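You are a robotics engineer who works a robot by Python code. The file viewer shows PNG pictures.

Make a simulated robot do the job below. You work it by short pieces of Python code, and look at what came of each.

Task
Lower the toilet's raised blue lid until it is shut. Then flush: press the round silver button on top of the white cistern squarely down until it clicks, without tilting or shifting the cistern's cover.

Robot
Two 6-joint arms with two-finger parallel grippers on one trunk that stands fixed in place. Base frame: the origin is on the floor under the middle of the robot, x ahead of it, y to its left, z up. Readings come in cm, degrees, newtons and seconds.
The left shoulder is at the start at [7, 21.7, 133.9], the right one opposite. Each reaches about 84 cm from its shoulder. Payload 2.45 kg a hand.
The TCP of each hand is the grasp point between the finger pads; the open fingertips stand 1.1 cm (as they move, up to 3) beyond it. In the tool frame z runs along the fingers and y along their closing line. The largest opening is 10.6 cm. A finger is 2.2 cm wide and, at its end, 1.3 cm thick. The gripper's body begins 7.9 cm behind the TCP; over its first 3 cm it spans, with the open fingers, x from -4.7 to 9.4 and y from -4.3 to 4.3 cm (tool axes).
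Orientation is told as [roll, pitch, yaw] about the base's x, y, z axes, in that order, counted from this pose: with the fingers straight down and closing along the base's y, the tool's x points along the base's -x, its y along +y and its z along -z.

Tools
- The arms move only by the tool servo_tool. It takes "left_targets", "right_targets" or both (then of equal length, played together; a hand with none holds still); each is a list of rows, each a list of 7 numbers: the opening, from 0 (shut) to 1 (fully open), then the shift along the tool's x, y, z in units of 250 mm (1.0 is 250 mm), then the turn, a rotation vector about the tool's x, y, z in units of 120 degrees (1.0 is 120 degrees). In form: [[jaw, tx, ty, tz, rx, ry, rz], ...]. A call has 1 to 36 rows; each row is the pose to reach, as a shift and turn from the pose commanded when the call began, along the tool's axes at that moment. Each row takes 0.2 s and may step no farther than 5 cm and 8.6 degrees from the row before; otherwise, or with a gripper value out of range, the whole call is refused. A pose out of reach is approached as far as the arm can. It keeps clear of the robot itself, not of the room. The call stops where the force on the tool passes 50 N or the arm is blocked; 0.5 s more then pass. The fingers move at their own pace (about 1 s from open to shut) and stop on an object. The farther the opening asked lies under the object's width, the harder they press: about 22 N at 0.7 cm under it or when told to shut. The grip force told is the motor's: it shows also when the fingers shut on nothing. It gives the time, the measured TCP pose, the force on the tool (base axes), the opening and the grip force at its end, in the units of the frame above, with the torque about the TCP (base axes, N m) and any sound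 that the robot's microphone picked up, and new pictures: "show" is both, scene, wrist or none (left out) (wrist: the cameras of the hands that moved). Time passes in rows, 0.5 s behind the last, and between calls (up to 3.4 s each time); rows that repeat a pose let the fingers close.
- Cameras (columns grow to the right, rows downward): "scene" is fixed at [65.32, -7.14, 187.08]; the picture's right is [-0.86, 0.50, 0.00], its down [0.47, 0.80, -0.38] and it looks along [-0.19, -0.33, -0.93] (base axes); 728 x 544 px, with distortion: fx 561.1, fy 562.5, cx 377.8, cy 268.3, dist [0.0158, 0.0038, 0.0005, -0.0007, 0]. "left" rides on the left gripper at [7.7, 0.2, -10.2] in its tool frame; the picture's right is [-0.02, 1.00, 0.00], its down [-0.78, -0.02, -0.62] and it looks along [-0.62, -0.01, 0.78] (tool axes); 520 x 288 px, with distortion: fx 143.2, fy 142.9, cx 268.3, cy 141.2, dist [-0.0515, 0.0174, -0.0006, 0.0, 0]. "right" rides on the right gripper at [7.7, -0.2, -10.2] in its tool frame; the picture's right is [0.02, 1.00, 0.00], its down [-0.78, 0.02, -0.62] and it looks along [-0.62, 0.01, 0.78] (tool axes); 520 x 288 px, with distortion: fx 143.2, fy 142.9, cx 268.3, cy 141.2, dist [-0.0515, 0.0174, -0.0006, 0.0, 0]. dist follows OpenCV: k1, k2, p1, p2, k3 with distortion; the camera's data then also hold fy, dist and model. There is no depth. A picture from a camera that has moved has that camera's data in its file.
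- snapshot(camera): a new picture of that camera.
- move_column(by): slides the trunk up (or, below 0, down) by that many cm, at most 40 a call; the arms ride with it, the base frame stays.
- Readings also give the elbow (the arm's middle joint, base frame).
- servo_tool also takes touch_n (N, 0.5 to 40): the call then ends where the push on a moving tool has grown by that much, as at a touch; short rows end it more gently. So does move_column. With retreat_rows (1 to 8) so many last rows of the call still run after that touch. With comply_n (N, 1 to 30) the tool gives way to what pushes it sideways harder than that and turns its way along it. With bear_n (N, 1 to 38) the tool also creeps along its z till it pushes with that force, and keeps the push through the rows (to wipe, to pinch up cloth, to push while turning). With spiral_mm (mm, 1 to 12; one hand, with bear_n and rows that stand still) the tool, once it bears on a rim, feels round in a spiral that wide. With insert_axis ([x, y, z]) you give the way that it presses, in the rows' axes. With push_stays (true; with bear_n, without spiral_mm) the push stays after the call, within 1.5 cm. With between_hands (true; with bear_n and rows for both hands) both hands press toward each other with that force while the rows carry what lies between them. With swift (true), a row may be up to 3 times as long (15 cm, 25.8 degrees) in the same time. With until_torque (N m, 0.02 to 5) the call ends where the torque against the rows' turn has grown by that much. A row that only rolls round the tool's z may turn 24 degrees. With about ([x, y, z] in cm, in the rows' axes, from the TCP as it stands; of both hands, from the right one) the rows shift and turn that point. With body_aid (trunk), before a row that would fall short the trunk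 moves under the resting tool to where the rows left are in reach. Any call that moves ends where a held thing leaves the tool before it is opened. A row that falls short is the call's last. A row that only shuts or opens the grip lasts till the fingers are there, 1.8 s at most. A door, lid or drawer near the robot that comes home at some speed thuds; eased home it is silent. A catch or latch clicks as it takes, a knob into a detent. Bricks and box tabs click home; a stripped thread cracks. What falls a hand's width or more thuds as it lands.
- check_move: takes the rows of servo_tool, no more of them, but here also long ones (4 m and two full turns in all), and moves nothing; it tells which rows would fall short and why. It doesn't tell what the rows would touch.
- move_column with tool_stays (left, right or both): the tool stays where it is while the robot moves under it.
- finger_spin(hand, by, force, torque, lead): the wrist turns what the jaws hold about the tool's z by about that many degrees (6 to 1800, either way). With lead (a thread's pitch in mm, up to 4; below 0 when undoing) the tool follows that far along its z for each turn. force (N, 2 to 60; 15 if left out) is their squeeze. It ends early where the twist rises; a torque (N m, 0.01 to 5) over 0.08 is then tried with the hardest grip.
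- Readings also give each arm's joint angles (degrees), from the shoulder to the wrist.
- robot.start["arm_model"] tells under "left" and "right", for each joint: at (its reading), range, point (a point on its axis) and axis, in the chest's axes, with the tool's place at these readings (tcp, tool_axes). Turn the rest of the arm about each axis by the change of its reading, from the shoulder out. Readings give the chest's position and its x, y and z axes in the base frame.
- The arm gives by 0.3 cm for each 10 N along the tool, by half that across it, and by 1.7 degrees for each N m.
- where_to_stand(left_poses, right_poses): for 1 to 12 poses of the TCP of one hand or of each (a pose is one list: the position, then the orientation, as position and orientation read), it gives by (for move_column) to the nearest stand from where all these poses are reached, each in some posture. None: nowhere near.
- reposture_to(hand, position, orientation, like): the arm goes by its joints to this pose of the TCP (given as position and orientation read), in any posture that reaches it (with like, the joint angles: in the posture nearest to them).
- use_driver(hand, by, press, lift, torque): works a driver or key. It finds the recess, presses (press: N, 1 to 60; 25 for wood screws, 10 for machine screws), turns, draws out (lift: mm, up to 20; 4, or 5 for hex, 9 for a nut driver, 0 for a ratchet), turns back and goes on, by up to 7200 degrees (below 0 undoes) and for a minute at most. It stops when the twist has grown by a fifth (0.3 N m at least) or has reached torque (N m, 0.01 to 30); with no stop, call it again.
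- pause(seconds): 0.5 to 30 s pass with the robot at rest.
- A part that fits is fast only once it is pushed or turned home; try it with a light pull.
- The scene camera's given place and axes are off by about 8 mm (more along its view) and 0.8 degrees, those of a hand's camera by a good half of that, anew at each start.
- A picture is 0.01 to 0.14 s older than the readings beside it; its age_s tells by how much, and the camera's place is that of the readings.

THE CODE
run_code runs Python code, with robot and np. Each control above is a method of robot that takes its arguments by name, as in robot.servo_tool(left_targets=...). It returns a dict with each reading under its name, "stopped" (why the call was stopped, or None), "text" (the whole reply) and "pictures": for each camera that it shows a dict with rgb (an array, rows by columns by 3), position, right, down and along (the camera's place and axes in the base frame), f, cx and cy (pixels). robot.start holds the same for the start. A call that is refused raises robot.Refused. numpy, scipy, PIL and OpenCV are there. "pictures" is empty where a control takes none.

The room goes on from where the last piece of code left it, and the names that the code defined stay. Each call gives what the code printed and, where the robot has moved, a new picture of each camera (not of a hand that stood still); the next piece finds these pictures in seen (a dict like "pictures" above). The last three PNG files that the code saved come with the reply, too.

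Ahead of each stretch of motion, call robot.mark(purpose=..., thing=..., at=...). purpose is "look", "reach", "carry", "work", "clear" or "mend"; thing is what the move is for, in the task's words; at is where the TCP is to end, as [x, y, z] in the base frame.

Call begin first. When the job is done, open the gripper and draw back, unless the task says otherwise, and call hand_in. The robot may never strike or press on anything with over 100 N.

Request:
begin()

```text
The code runs in /workdir/runs/start0.
t: 0.0
left_position: [64.11, 21.52, 109.03]
left_orientation: [0.1, 0.1, 0.0]
left_force: [0.2, 0.0, 0.3]
left_torque: [-0.04, -0.02, -0.01]
left_grip_width: 10.6
left_grip_force: 0.1
left_joint angles: [55.9, 0.0, 0.0, 60.0, 0.0, -115.7, 0.0]
left_elbow: [33.32, 21.22, 119.91]
right_position: [64.03, -21.63, 102.66]
right_orientation: [0.1, 0.1, 0.0]
right_force: [0.0, -0.6, 0.0]
right_torque: [0.02, -0.03, -0.03]
right_grip_width: 10.61
right_grip_force: 0.1
right_joint angles: [51.1, 0.0, 0.0, 56.8, 0.0, -107.7, 0.0]
right_elbow: [31.97, -21.7, 117.71]
trunk travel left (down, up): [-81.1, 12.9]
chest position: [0.66, 0.07, 133.8]
chest axes: [[1.0, 0.0, -0.0042], [0.0, 1.0, 0.0], [0.0042, 0.0, 1.0]]
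at 0 s; pictures: scene, right, left
```

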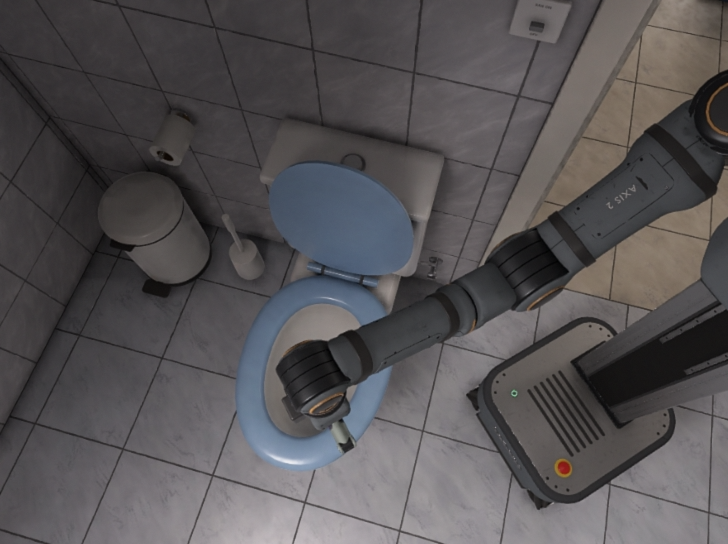

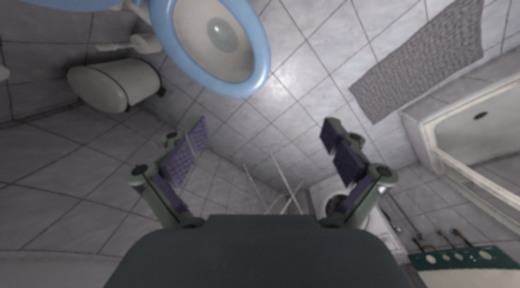

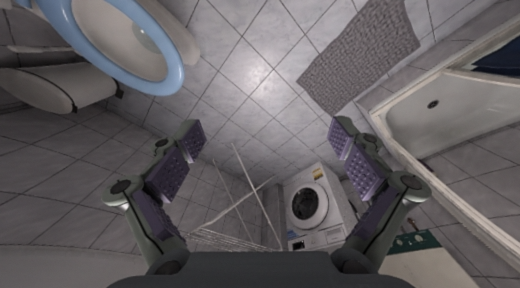

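```python
import numpy as np, cv2
from PIL import Image
s=robot.start
print(s.keys())
for k,v in s['pictures'].items():
    print(k,{a:(b if a!='rgb' else b.shape) for a,b in v.items()})
print(s['arm_model'])
im=s['pictures']['scene']['rgb']
Image.fromarray(im[90:490,200:500]).resize((1200,1600),Image.LANCZOS).save('sc.png')
Image.fromarray(s['pictures']['right']['rgb']).resize((1560,864),Image.LANCZOS).save('r.png')
Image.fromarray(s['pictures']['left']['rgb']).resize((1560,864),Image.LANCZOS).save('l.png')
```

```text
dict_keys(['stopped', 'text', 't', 'left_position', 'left_orientation', 'left_force', 'left_torque', 'left_grip_width', 'left_grip_force', 'left_joint angles', 'left_elbow', 'right_position', 'right_orientation', 'right_force', 'right_torque', 'right_grip_width', 'right_grip_force', 'right_joint angles', 'right_elbow', 'trunk travel left (down, up)', 'chest position', 'chest axes', 'pictures', 'arm_model'])
scene {'position': array([ 65.32,  -7.14, 187.08]), 'right': array([-0.8633,  0.5048,  0.    ]), 'down': array([ 0.4675,  0.7996, -0.3769]), 'along': array([-0.1902, -0.3254, -0.9263]), 'f': 561.1, 'cx': 377.8, 'cy': 268.3, 'fy': 562.5, 'dist': array([ 0.0158,  0.0038,  0.0005, -0.0007,  0.    ]), 'model': 'radial', 'age_s': 0.076, 'rgb': (544, 728, 3)}
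right {'position': array([ 56.39, -21.82, 112.76]), 'right': array([-0.0222,  0.9998,  0.0017]), 'down': array([0.7837, 0.0163, 0.6208]), 'along': array([ 0.6207,  0.0151, -0.7839]), 'f': 143.2, 'cx': 268.3, 'cy': 141.2, 'fy': 142.9, 'dist': array([-0.0515,  0.0174, -0.0006,  0.    ,  0.    ]), 'model': 'radial', 'age_s': 0.053, 'rgb': (288, 520, 3)}
left {'position': array([ 56.41,  21.88, 119.18]), 'right': array([ 2.130e-02,  9.998e-01, -7.000e-04]), 'down': array([ 0.7849, -0.0163,  0.6194]), 'along': array([ 0.6192, -0.0137, -0.7851]), 'f': 143.2, 'cx': 268.3, 'cy': 141.2, 'fy': 142.9, 'dist': array([-0.0515,  0.0174, -0.0006,  0.    ,  0.    ]), 'model': 'radial', 'age_s': 0.053, 'rgb': (288, 520, 3)}
{'left': {'at': [55.87, -0.02, 0.0, 59.99, -0.04, -115.68, -0.04], 'range': [[-66.0, 170.0], [-23.0, 147.0], [0.0, 0.0], [2.0, 144.0], [-164.0, 164.0], [-115.0, 55.0], [-172.0, 172.0]], 'point': [[6.44, 14.77, 0.07], [6.44, 21.67, 0.07], [13.85, 21.67, -4.91], [32.79, 21.66, -14.07], [43.36, 21.66, -12.18], [63.04, 21.65, -2.54], [63.08, 21.66, -8.04]], 'axis': [[0.0, -1.0, 0.0], [0.5576, 0.0, 0.8301], [0.0, 0.0, 0.0], [-0.0003, -1.0, 0.0002], [-0.898, 0.0002, -0.4399], [0.0, -1.0, -0.0004], [-0.0073, -0.0004, 1.0]], 'slides': [False, False, False, False, False, False, False], 'tcp': [63.2, 21.66, -24.24], 'tool_axes': [[-1.0, 0.0007, -0.0073], [0.0007, 1.0, 0.0004], [0.0073, 0.0004, -1.0]]}, 'right': {'at': [51.08, 0.0, 0.0, 56.84, 0.0, -107.73, 0.0], 'range': [[-66.0, 170.0], [-23.0, 147.0], [0.0, 0.0], [2.0, 144.0], [-164.0, 164.0], [-115.0, 55.0], [-172.0, 172.0]], 'point': [[6.44, -14.76, 0.07], [6.44, -21.66, 0.07], [13.41, -21.66, -5.51], [31.52, -21.66, -16.22], [42.24, -21.66, -15.81], [63.07, -21.66, -8.98], [63.11, -21.66, -14.48]], 'axis': [[0.0, -1.0, 0.0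], [-0.6249, 0.0, -0.7807], [0.0, 0.0, 0.0], [0.0, -1.0, 0.0], [0.9502, 0.0, 0.3117], [0.0, -1.0, 0.0001], [0.0074, -0.0001, -1.0]], 'slides': [False, False, False, False, False, False, False], 'tcp': [63.24, -21.67, -30.68], 'tool_axes': [[-1.0, 0.0001, -0.0074], [0.0001, 1.0, -0.0001], [0.0074, -0.0001, -1.0]]}}
at 0 s; pictures: sc.png, r.png, l.png
```

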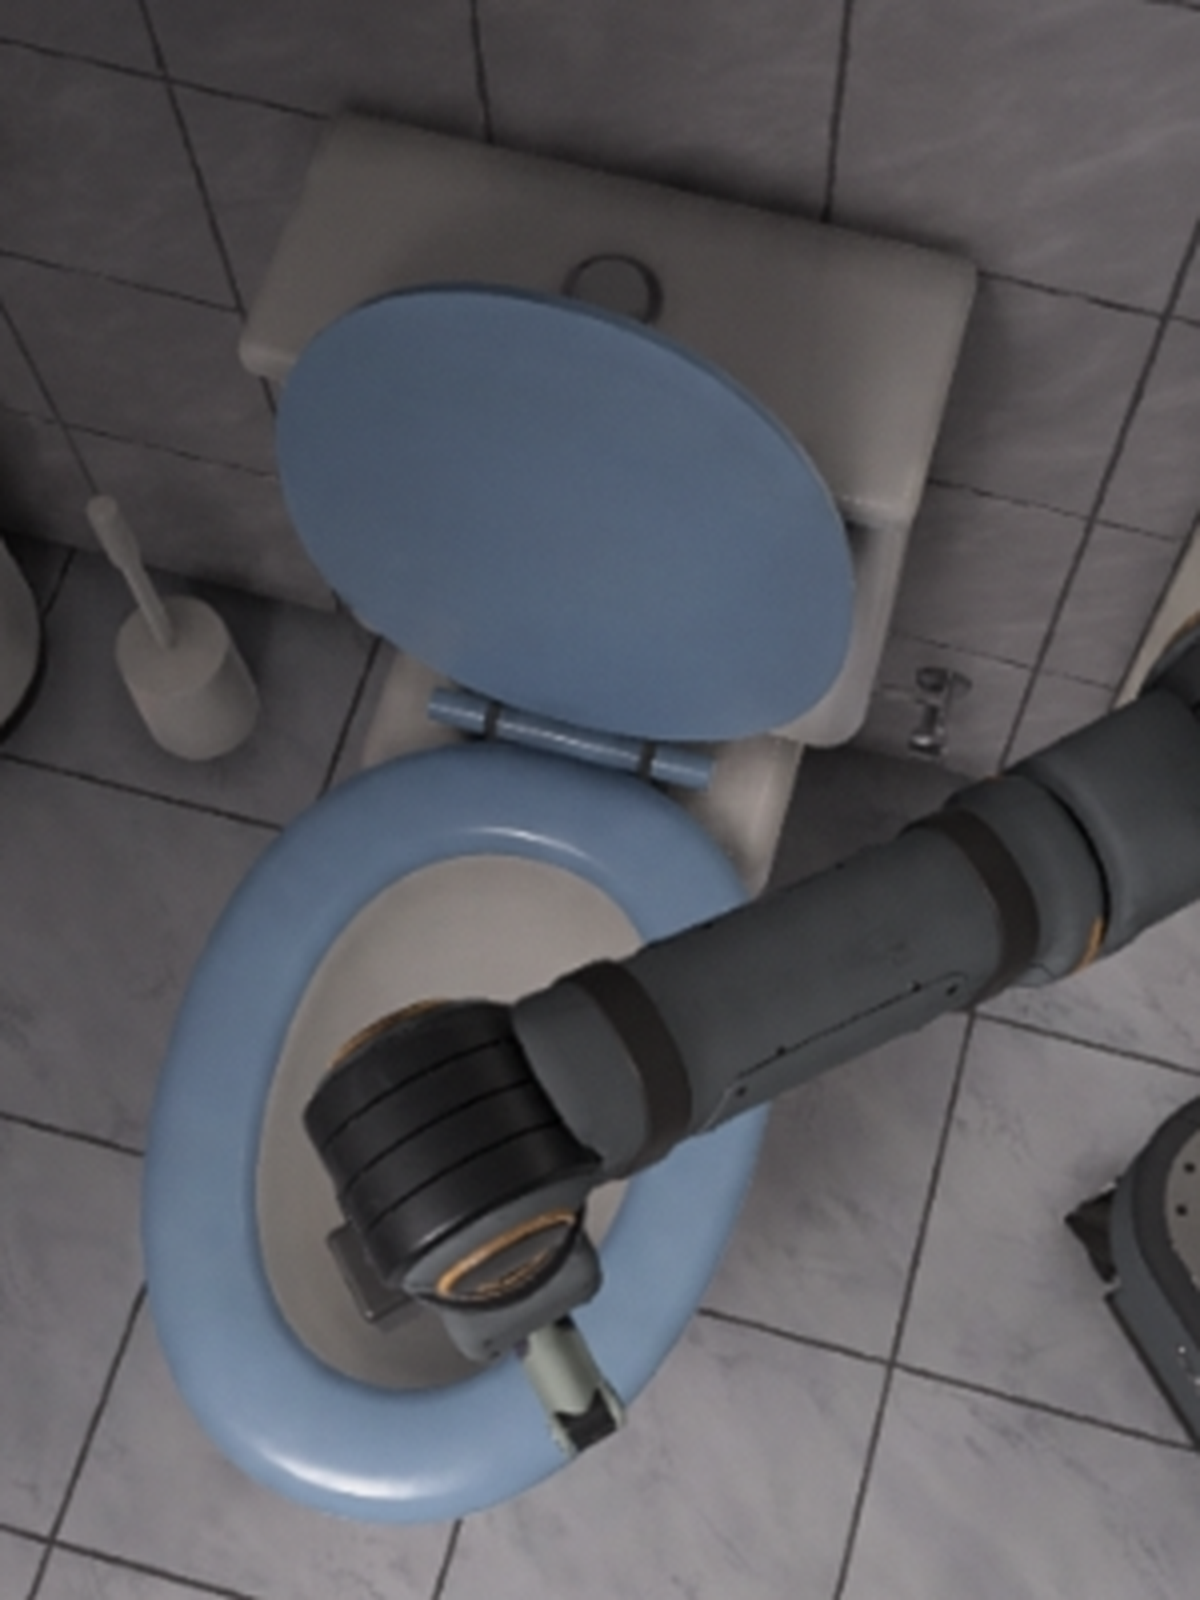

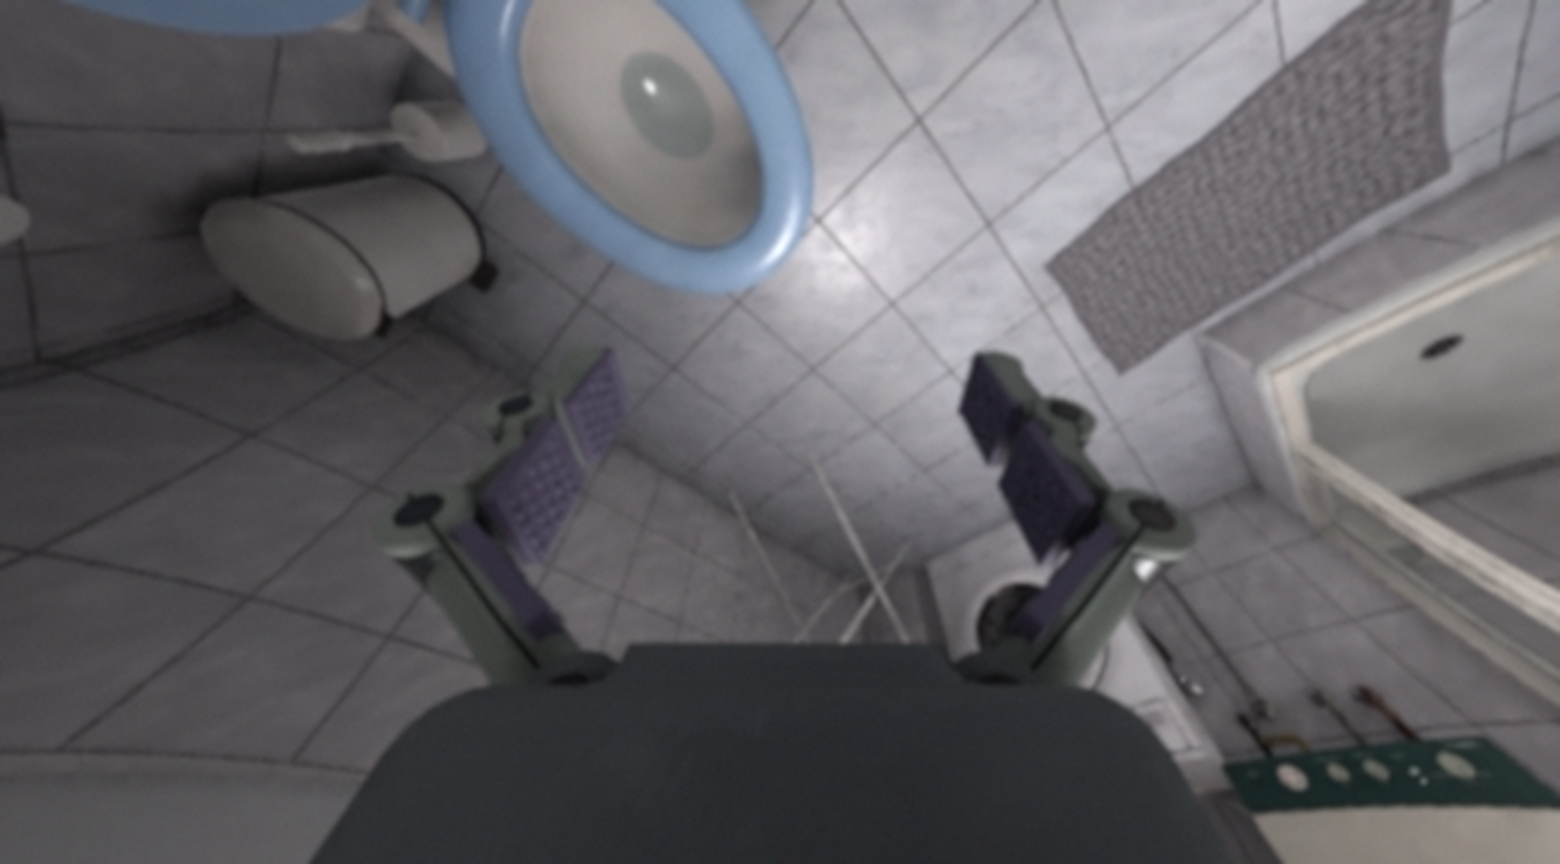

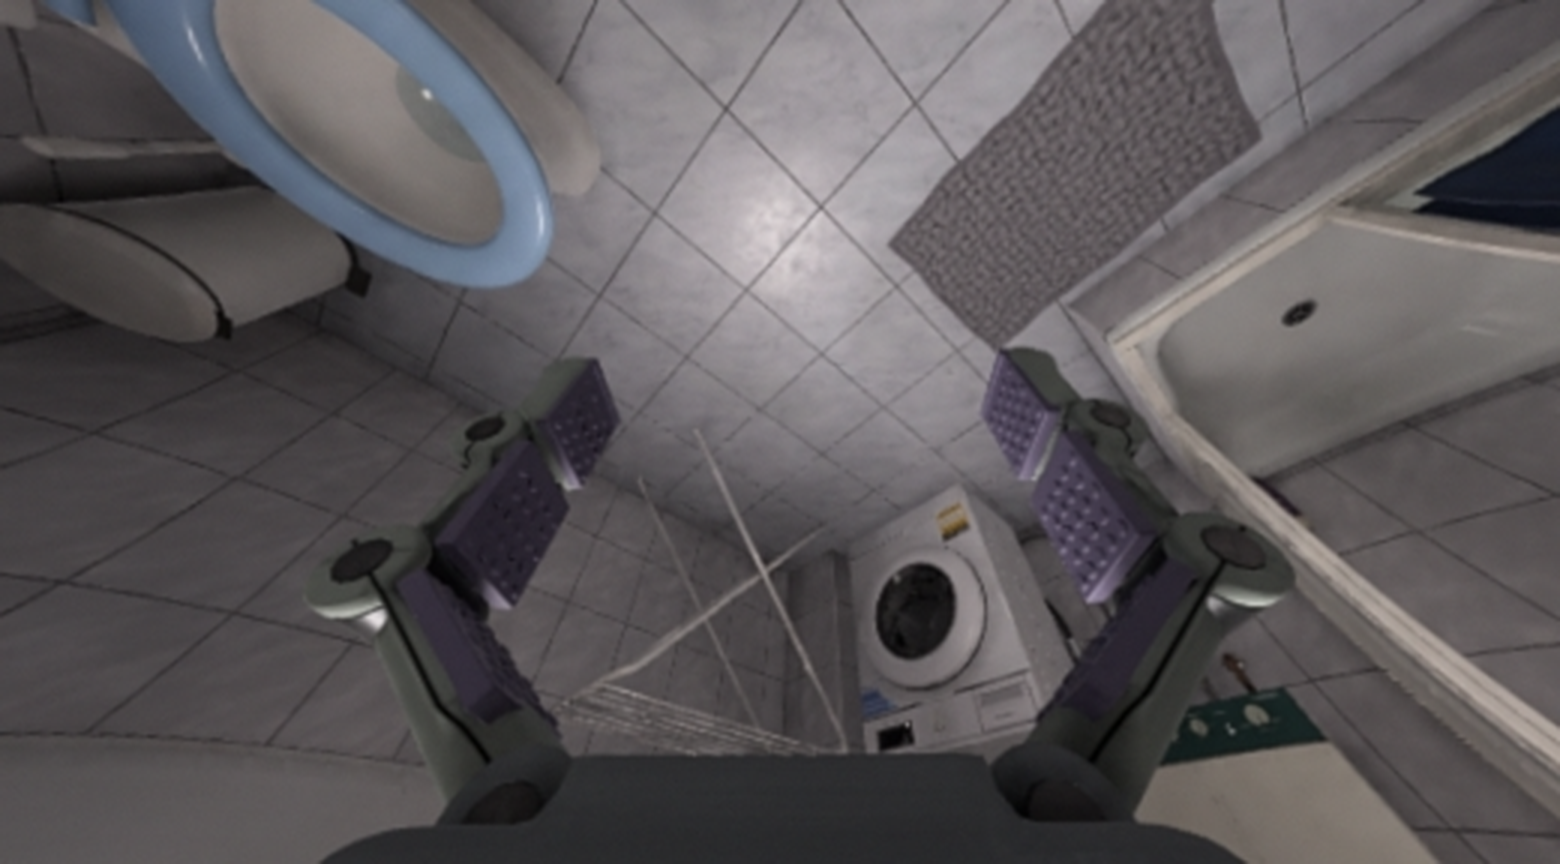

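```python
from scipy.spatial.transform import Rotation as Rot
from scipy.optimize import least_squares
def Kof(c): return np.array([[c['f'],0,c['cx']],[0,c.get('fy',c['f']),c['cy']],[0,0,1.]])
def Rof(c): return np.array([c['right'],c['down'],c['along']],float)
def ray(c,uv):
    uv=np.array(uv,float).reshape(-1,1,2)
    n=cv2.undistortPointsIter(uv,Kof(c),np.array(c['dist'],float),None,None,(cv2.TERM_CRITERIA_COUNT|cv2.TERM_CRITERIA_EPS,100,1e-9)).reshape(-1,2)
    d=np.c_[n,np.ones(len(n))]@Rof(c)
    return d/np.linalg.norm(d,axis=1,keepdims=True)
def proj(c,P):
    P=np.array(P,float).reshape(-1,3)
    Q=(P-c['position'])@Rof(c).T
    uv,_=cv2.projectPoints(Q,np.zeros(3),np.zeros(3),Kof(c),np.array(c['dist'],float))
    return uv.reshape(-1,2)
def onz(c,uv,z):
    d=ray(c,uv); t=(z-c['position'][2])/d[:,2]
    return c['position']+d*t[:,None]
S=s['pictures']['scene'];Rc=s['pictures']['right'];Lc=s['pictures']['left']
def sc(u,v): return (200+(u+.5)/4-.5,90+(v+.5)/4-.5)
# floor lines
for a,b in [((968,1015),(836,1598)),((700,1310),(1195,1447)),((378,640),(35,1598)),((0,755),(278,828))]:
    P=onz(S,[sc(*a),sc(*b)],0); d=P[1]-P[0]; print(P.round(1),np.degrees(np.arctan2(d[1],d[0])))
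print('wall base',onz(S,[sc(70,548),sc(335,610),sc(900,760)],0).round(1))
def bluemask(im):
    im=im.astype(float)
    return ((im[...,2]-im[...,0])/(im[...,2]+im[...,0]+1)>0.1)
import matplotlib; matplotlib.use('Agg')
```

```text
[[ 22.  -38.    0. ]
 [ 55.8  -4.5   0. ]] 44.81491603872149
[[ 54.  -28.5   0. ]
 [ 25.4   0.4   0. ]] 134.71292903128688
[[ 49.5 -94.6   0. ]
 [109.2 -35.8   0. ]] 44.57309281179706
[[  83.7 -101.6    0. ]
 [  65.4  -82.9    0. ]] 134.4200447863705
wall base [[  69.9 -117.3    0. ]
 [  51.6  -99.3    0. ]
 [  14.7  -60.7    0. ]]
Traceback (most recent call last):
  File "code2", line 28, in <module>
    import matplotlib; matplotlib.use('Agg')
    ^^^^^^^^^^^^^^^^^
ModuleNotFoundError: No module named 'matplotlib'
at 0 s; pictures: none, as the robot has not moved
```

```python
ang=np.radians(44.65)
A=np.array([np.cos(ang),np.sin(ang),0]);B=np.array([-np.sin(ang),np.cos(ang),0]);Z=np.array([0,0,1.])
M=np.array([A,B,Z])
def T(P): return np.array(P)@M.T
def W(p): return np.array(p,float)@M
def topview(c,z,a0=-40,a1=50,b0=-110,b1=-30,r=8):
    aa,bb=np.meshgrid(np.arange(a0,a1,1/r),np.arange(b0,b1,1/r),indexing='ij')
    P=W(np.c_[aa.ravel(),bb.ravel(),np.full(aa.size,z)])
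    uv=proj(c,P).astype(np.float32).reshape(aa.shape+(2,))
    return cv2.remap(c['rgb'],uv[...,0],uv[...,1],cv2.INTER_CUBIC)
rows=[]
for z in (40,43,46):
    ims=[topview(c,z,a0=-15,a1=45,b0=-90,b1=-40) for c in (S,Rc,Lc)]
    m=np.stack([bluemask(i) for i in ims],-1).astype(np.uint8)*255
    rows.append(np.hstack(ims+[m]))
Image.fromarray(np.vstack(rows)).save('top.png')
for z in (41,43,45):
    print(z,T(onz(S,[sc(432,705),sc(712,772),sc(493,718),sc(648,757)],z)).round(1))
for z in (76,80,84):
    print(z,T(onz(S,[sc(340,112),sc(975,263),sc(905,525),sc(238,358),sc(612,293)],z)).round(1))
```

```text
41 [[-11.5 -85.7  41. ]
 [-11.8 -65.3  41. ]
 [-11.7 -81.2  41. ]
 [-11.7 -69.9  41. ]]
43 [[-10.8 -85.2  43. ]
 [-11.1 -65.1  43. ]
 [-11.  -80.8  43. ]
 [-11.  -69.7  43. ]]
45 [[-10.1 -84.7  45. ]
 [-10.3 -65.   45. ]
 [-10.3 -80.4  45. ]
 [-10.3 -69.4  45. ]]
76 [[-33.9 -94.3  76. ]
 [-33.5 -55.3  76. ]
 [-15.9 -55.4  76. ]
 [-16.3 -94.5  76. ]
 [-26.  -75.1  76. ]]
80 [[-31.2 -92.8  80. ]
 [-30.8 -55.2  80. ]
 [-13.8 -55.2  80. ]
 [-14.3 -93.   80. ]
 [-23.6 -74.3  80. ]]
84 [[-28.5 -91.2  84. ]
 [-28.1 -55.   84. ]
 [-11.7 -55.1  84. ]
 [-12.2 -91.4  84. ]
 [-21.2 -73.4  84. ]]
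at 0 s; pictures: top.png
```

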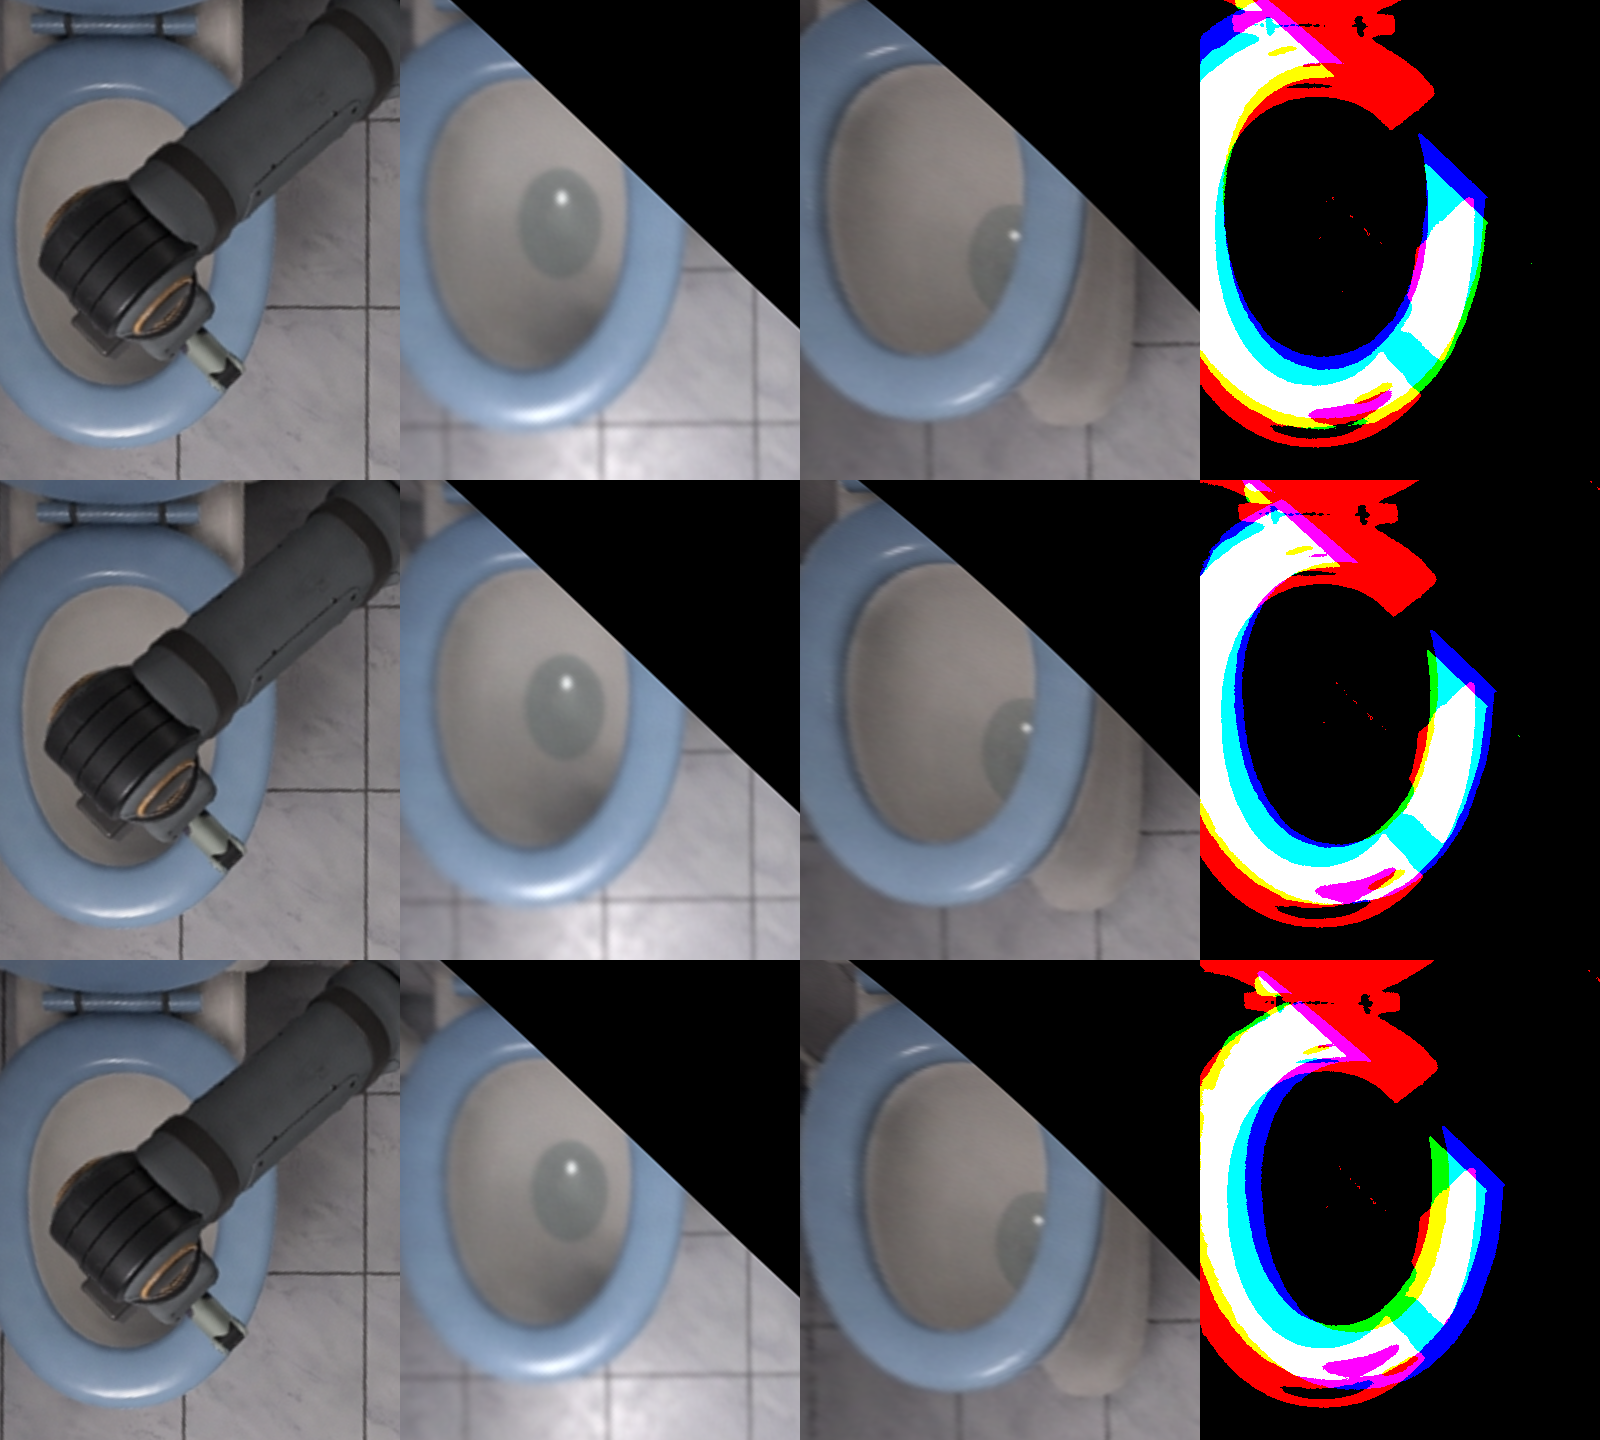

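```python
ims=[topview(c,0,a0=-40,a1=130,b0=-170,b1=40,r=4) for c in (S,Rc,Lc)]
for n,i in zip('abc',ims):
    i=np.clip(i.astype(float)*1.4,0,255).astype(np.uint8).copy()
    Image.fromarray(i).resize((1680,1360),Image.BICUBIC).save(f'f{n}.png')
```

```text
at 0 s; pictures: fa.png, fb.png, fc.png
```

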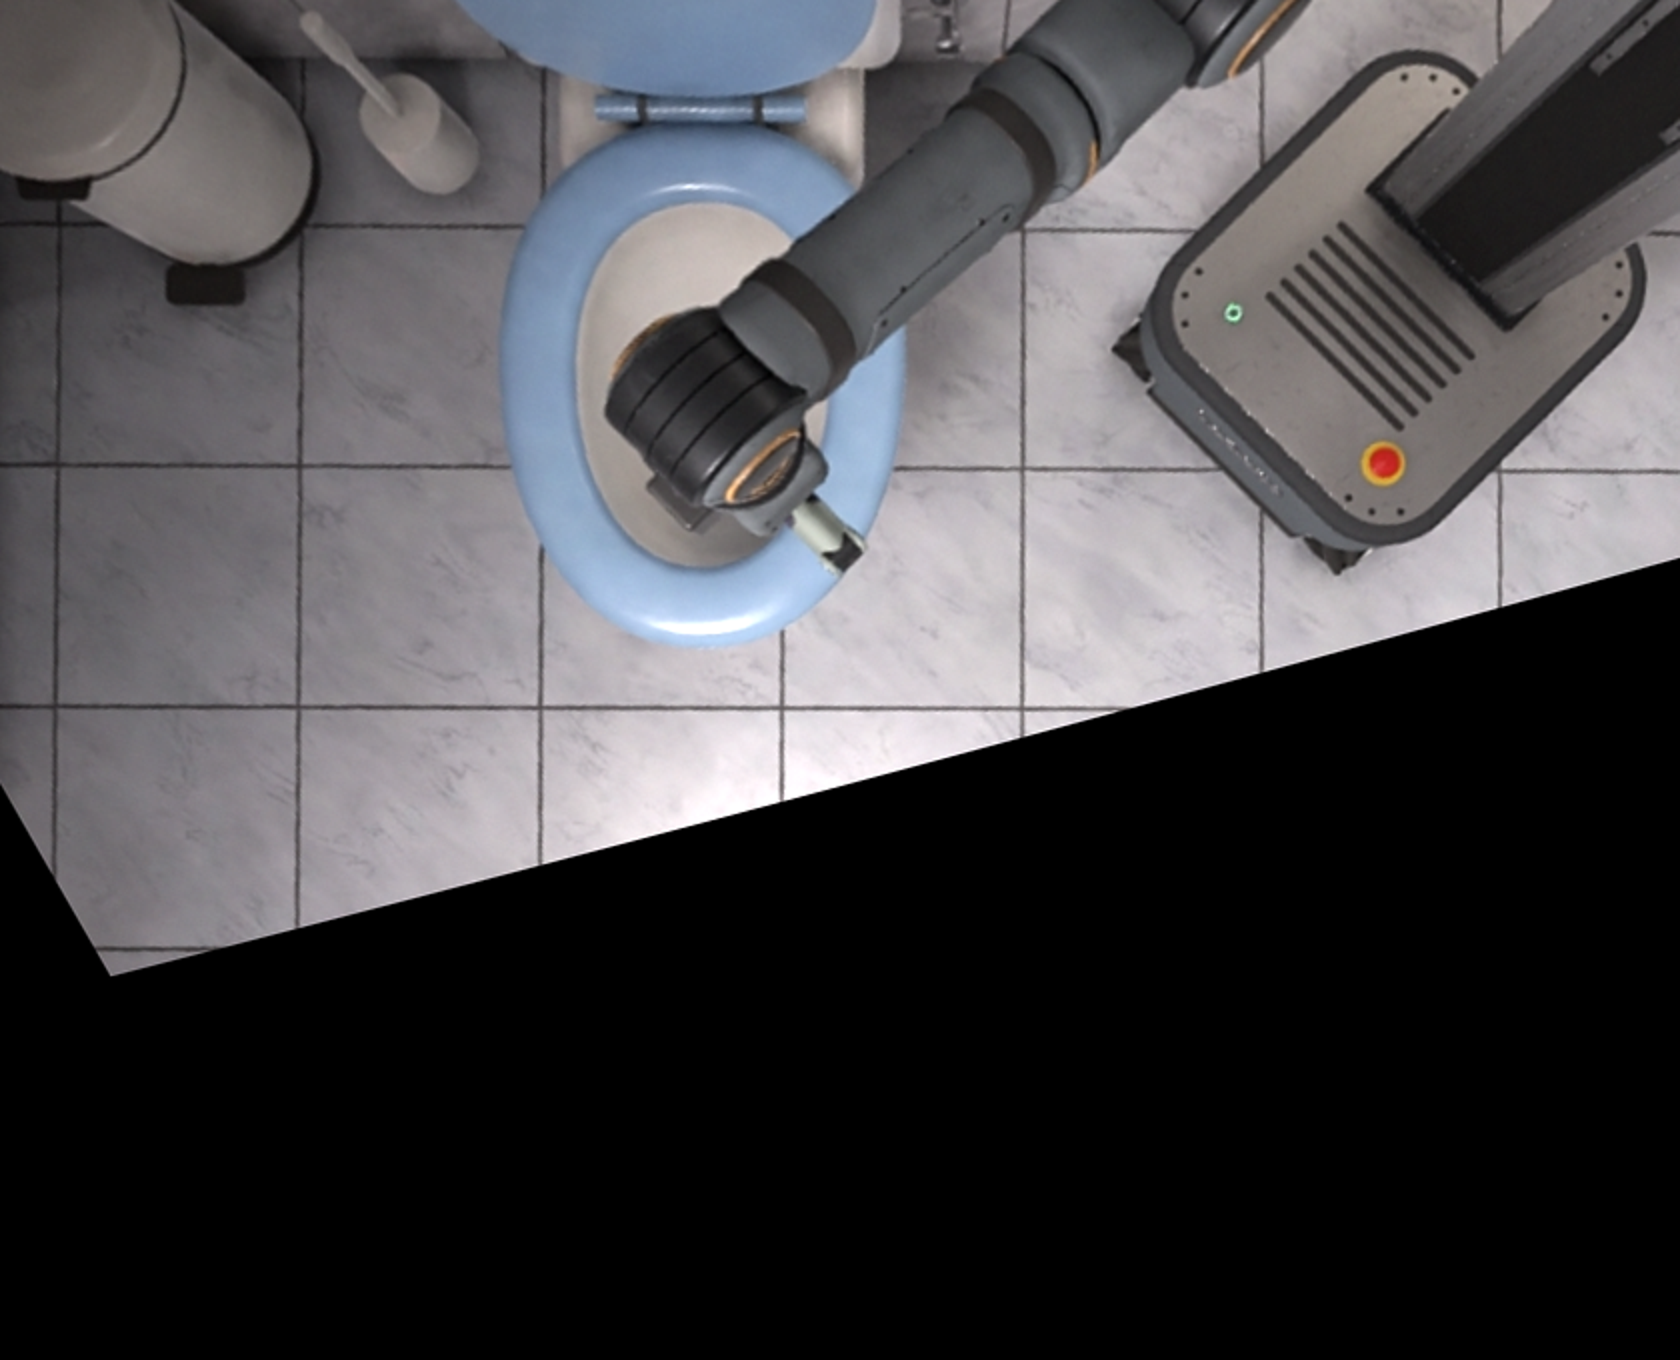

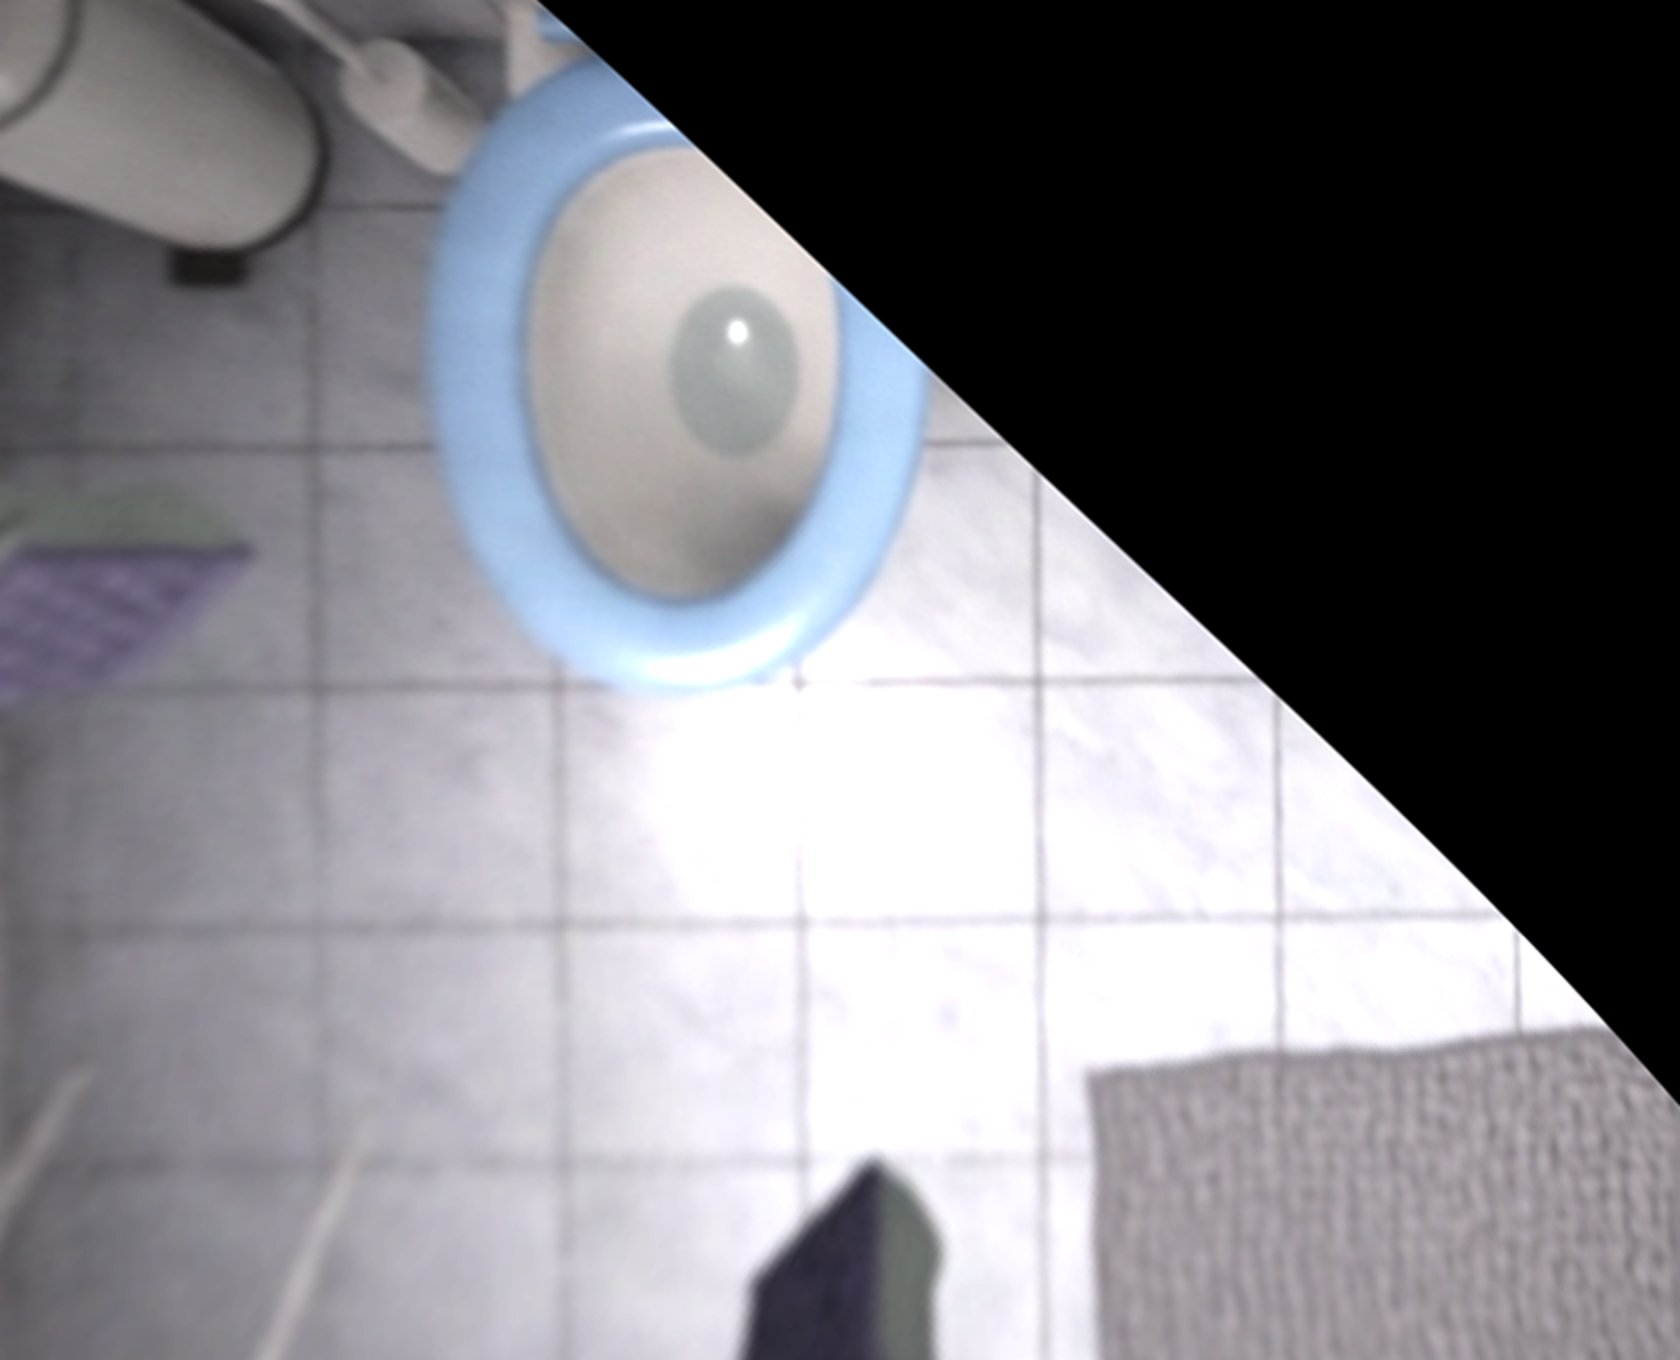

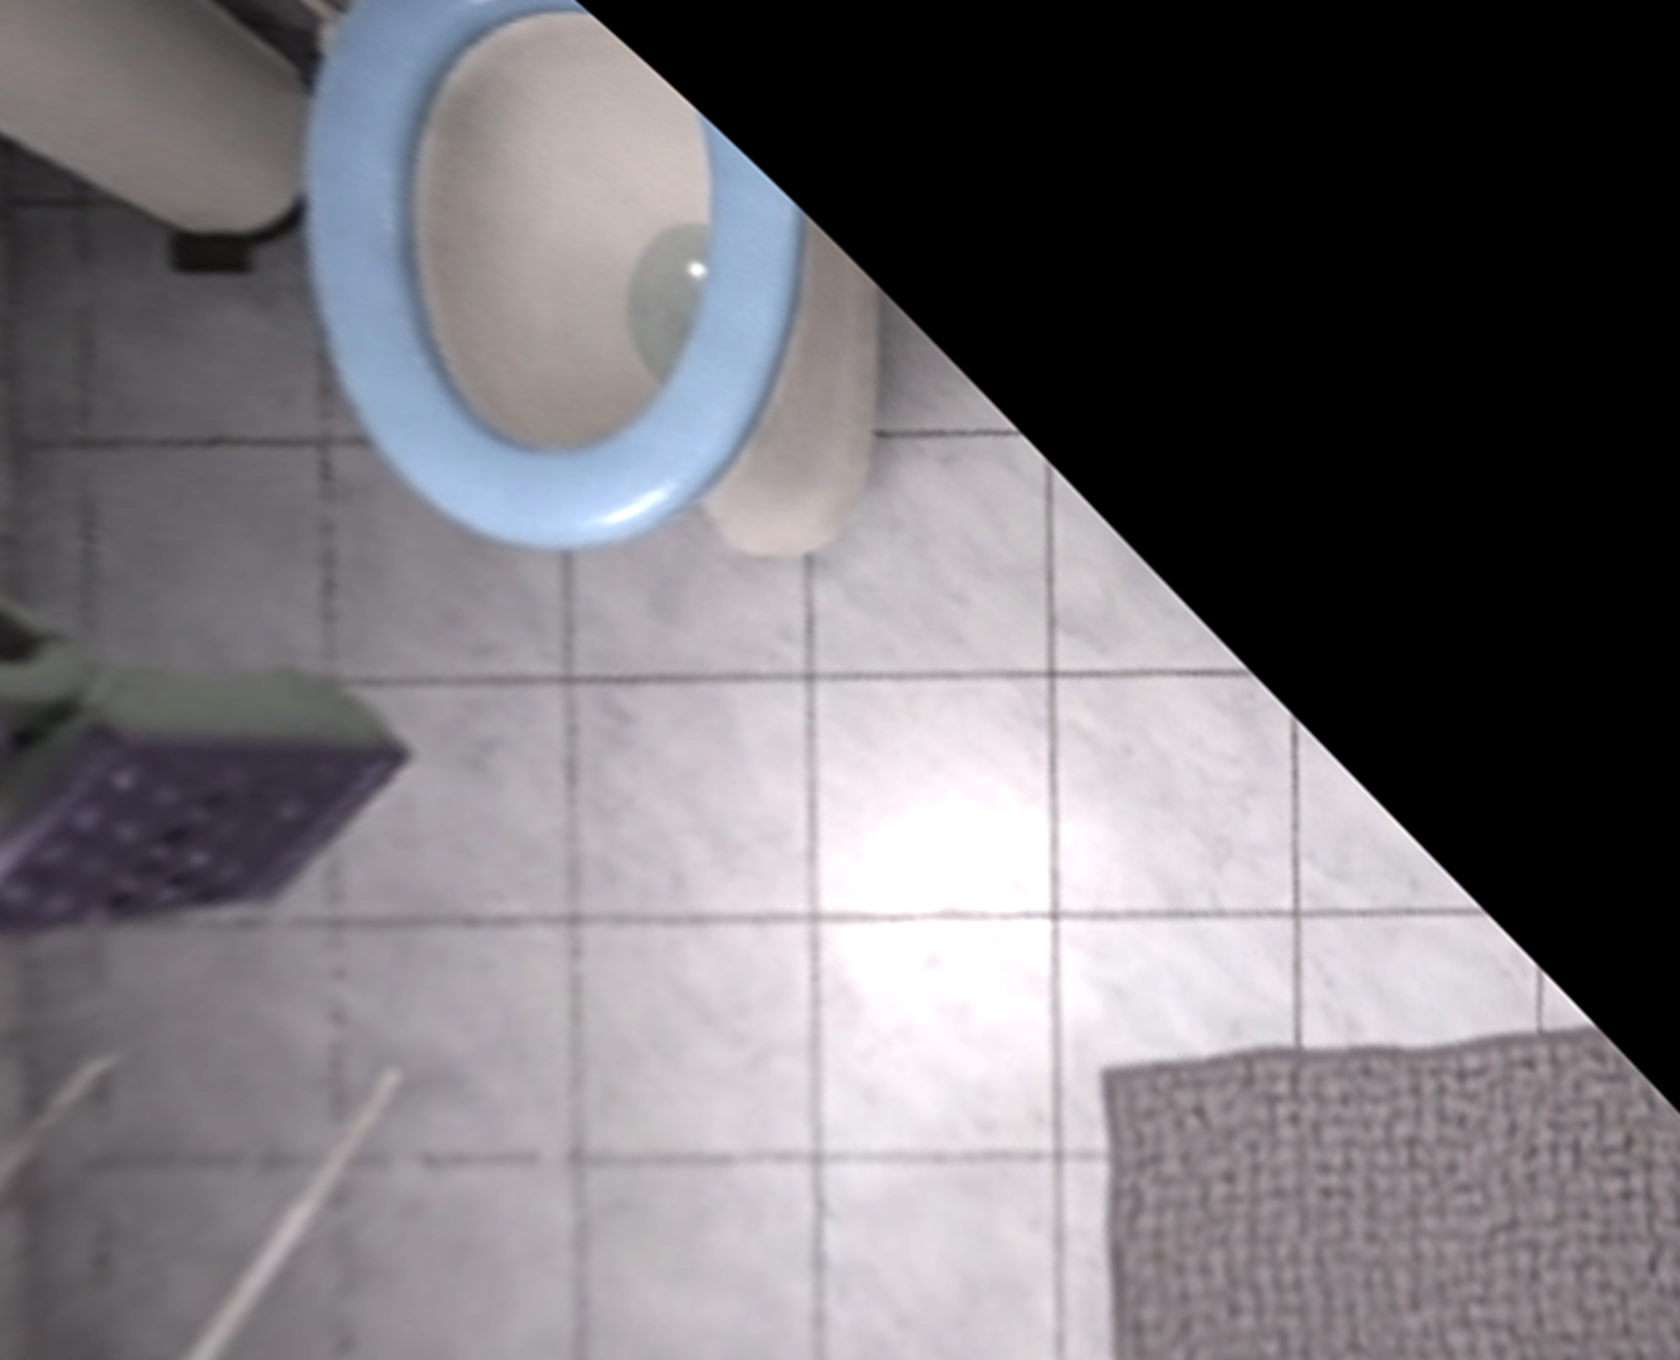

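```python
def tv(c,x,y): return proj(c,W([-40+(y-.5)/8,-170+(x-.5)/8,0]))[0]
# (i along a, j along b)
obs={'S':[(0,0,60,225),(0,1,301,226),(1,0,58,465),(1,1,299.5,465.5),(2,0,55,706),(2,1,298,706.5),(2,2,540,707),(2,3,781,708),(2,4,1022,709),(1,4,1023,468),(0,4,1023,230),(1,6,1500,471)],
'R':[(0,1,312,208),(1,1,314,448),(2,1,317,686),(2,2,559,685),(2,3,799,683),(2,4,1038,681),(3,1,320,928),(3,2,562,925),(3,3,802,921),(3,4,1041,919),(3,5,1279,916),(4,2,565,1163),(4,3,804,1161),(4,4,1044,1159)],
'L':[(1,1,326,441),(1,0,86,442),(2,2,570,679),(2,3,811,677),(2,4,1052,675),(3,2,574,919),(3,3,815,917),(3,4,1055,915),(3,5,1297,913),(4,2,578,1160),(4,3,818,1158),(4,4,1059,1156)]}
cams={'S':S,'R':Rc,'L':Lc}
def corr(c,p):
    c2=dict(c); R0=Rof(c)
    u,_,vt=np.linalg.svd(R0);R0=u@vt
    R1=Rot.from_rotvec(np.radians(p[3:6])).as_matrix()@R0
    c2['right'],c2['down'],c2['along']=R1
    c2['position']=c['position']+np.array(p[:3])@R0
    return c2
def gridP(g,i,j):
    a=np.radians(g[2]);u=np.array([np.cos(a),np.sin(a),0]);v=np.array([-np.sin(a),np.cos(a),0])
    return np.outer(g[0]+g[3]*np.asarray(i),u)+np.outer(g[1]+g[3]*np.asarray(j),v)
uvs={k:np.array([tv(cams[k],o[2],o[3]) for o in v]) for k,v in obs.items()}
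sig={'S':np.array([.5,.5,.9,.5,.5,.5]),'R':np.array([.3,.3,.5,.3,.3,.3]),'L':np.array([.3,.3,.5,.3,.3,.3])}
def res(x):
    r=[]
    for n,k in enumerate('SRL'):
        p=x[4+6*n:10+6*n];o=np.array(obs[k])
        r+=[((proj(corr(cams[k],p),gridP(x[:4],o[:,0],o[:,1]))-uvs[k])/.3).ravel(),p/sig[k]]
    r.append([(x[3]-30)/.1])
    return np.concatenate(r)
f=least_squares(res,np.r_[-13,-161,44.65,30,np.zeros(18)])
x=f.x;print(x[:4].round(2),x[4:].reshape(3,6).round(2),f.cost)
print(np.sqrt(np.diag(np.linalg.inv(f.jac.T@f.jac))).round(2))
G=x[:4].copy();pS,pR,pL=x[4:].reshape(3,6)
S2,R2,L2=corr(S,pS),corr(Rc,pR),corr(Lc,pL)
ang=np.radians(G[2])
A=np.array([np.cos(ang),np.sin(ang),0]);B=np.array([-np.sin(ang),np.cos(ang),0]);M=np.array([A,B,Z])
rows=[]
for z in (40,42,44):
    ims=[topview(c,z,a0=-18,a1=42,b0=-98,b1=-48) for c in (S2,R2,L2)]
    m=np.stack([bluemask(i) for i in ims],-1).astype(np.uint8)*255
    rows.append(np.hstack(ims+[m]))
Image.fromarray(np.vstack(rows)).save('top.png')
for z in (41,43,45):
    print(z,T(onz(S2,[sc(432,705),sc(712,772),sc(493,718),sc(648,757)],z)).round(1))
for z in (76,78,80):
    print(z,T(onz(S2,[sc(340,112),sc(975,263),sc(905,525),sc(238,358),sc(612,293)],z)).round(1))
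print('wall base',T(onz(S2,[sc(70,548),sc(335,610),sc(900,760)],0)).round(1))
```

```text
[ -15.07 -160.18   45.19   30.04] [[ 0.74 -0.22  0.07 -0.61 -0.48  0.95]
 [ 0.11  0.05 -0.31 -0.02 -0.2  -0.23]
 [-0.17  0.14  0.88  0.47 -0.04 -0.09]] 14.659175665651748
[0.41 0.44 0.2  0.06 0.37 0.4  0.39 0.13 0.11 0.19 0.26 0.27 0.29 0.16
 0.16 0.17 0.26 0.27 0.32 0.17 0.16 0.18]
41 [[-14.5 -84.1  41. ]
 [-14.9 -63.7  41. ]
 [-14.7 -79.6  41. ]
 [-14.8 -68.3  41. ]]
43 [[-13.7 -83.6  43. ]
 [-14.1 -63.5  43. ]
 [-13.9 -79.2  43. ]
 [-14.  -68.1  43. ]]
45 [[-13.  -83.2  45. ]
 [-13.4 -63.4  45. ]
 [-13.2 -78.8  45. ]
 [-13.3 -67.8  45. ]]
76 [[-36.7 -93.3  76. ]
 [-36.6 -54.1  76. ]
 [-18.7 -54.1  76. ]
 [-18.8 -93.4  76. ]
 [-28.8 -74.   76. ]]
78 [[-35.3 -92.5  78. ]
 [-35.2 -54.   78. ]
 [-17.6 -54.   78. ]
 [-17.8 -92.6  78. ]
 [-27.6 -73.6  78. ]]
80 [[-33.9 -91.8  80. ]
 [-33.8 -54.   80. ]
 [-16.6 -54.   80. ]
 [-16.7 -91.8  80. ]
 [-26.3 -73.2  80. ]]
wall base [[ -36.  -130.5    0. ]
 [ -36.6 -104.9    0. ]
 [ -36.1  -51.4    0. ]]
at 0 s; pictures: top.png
```

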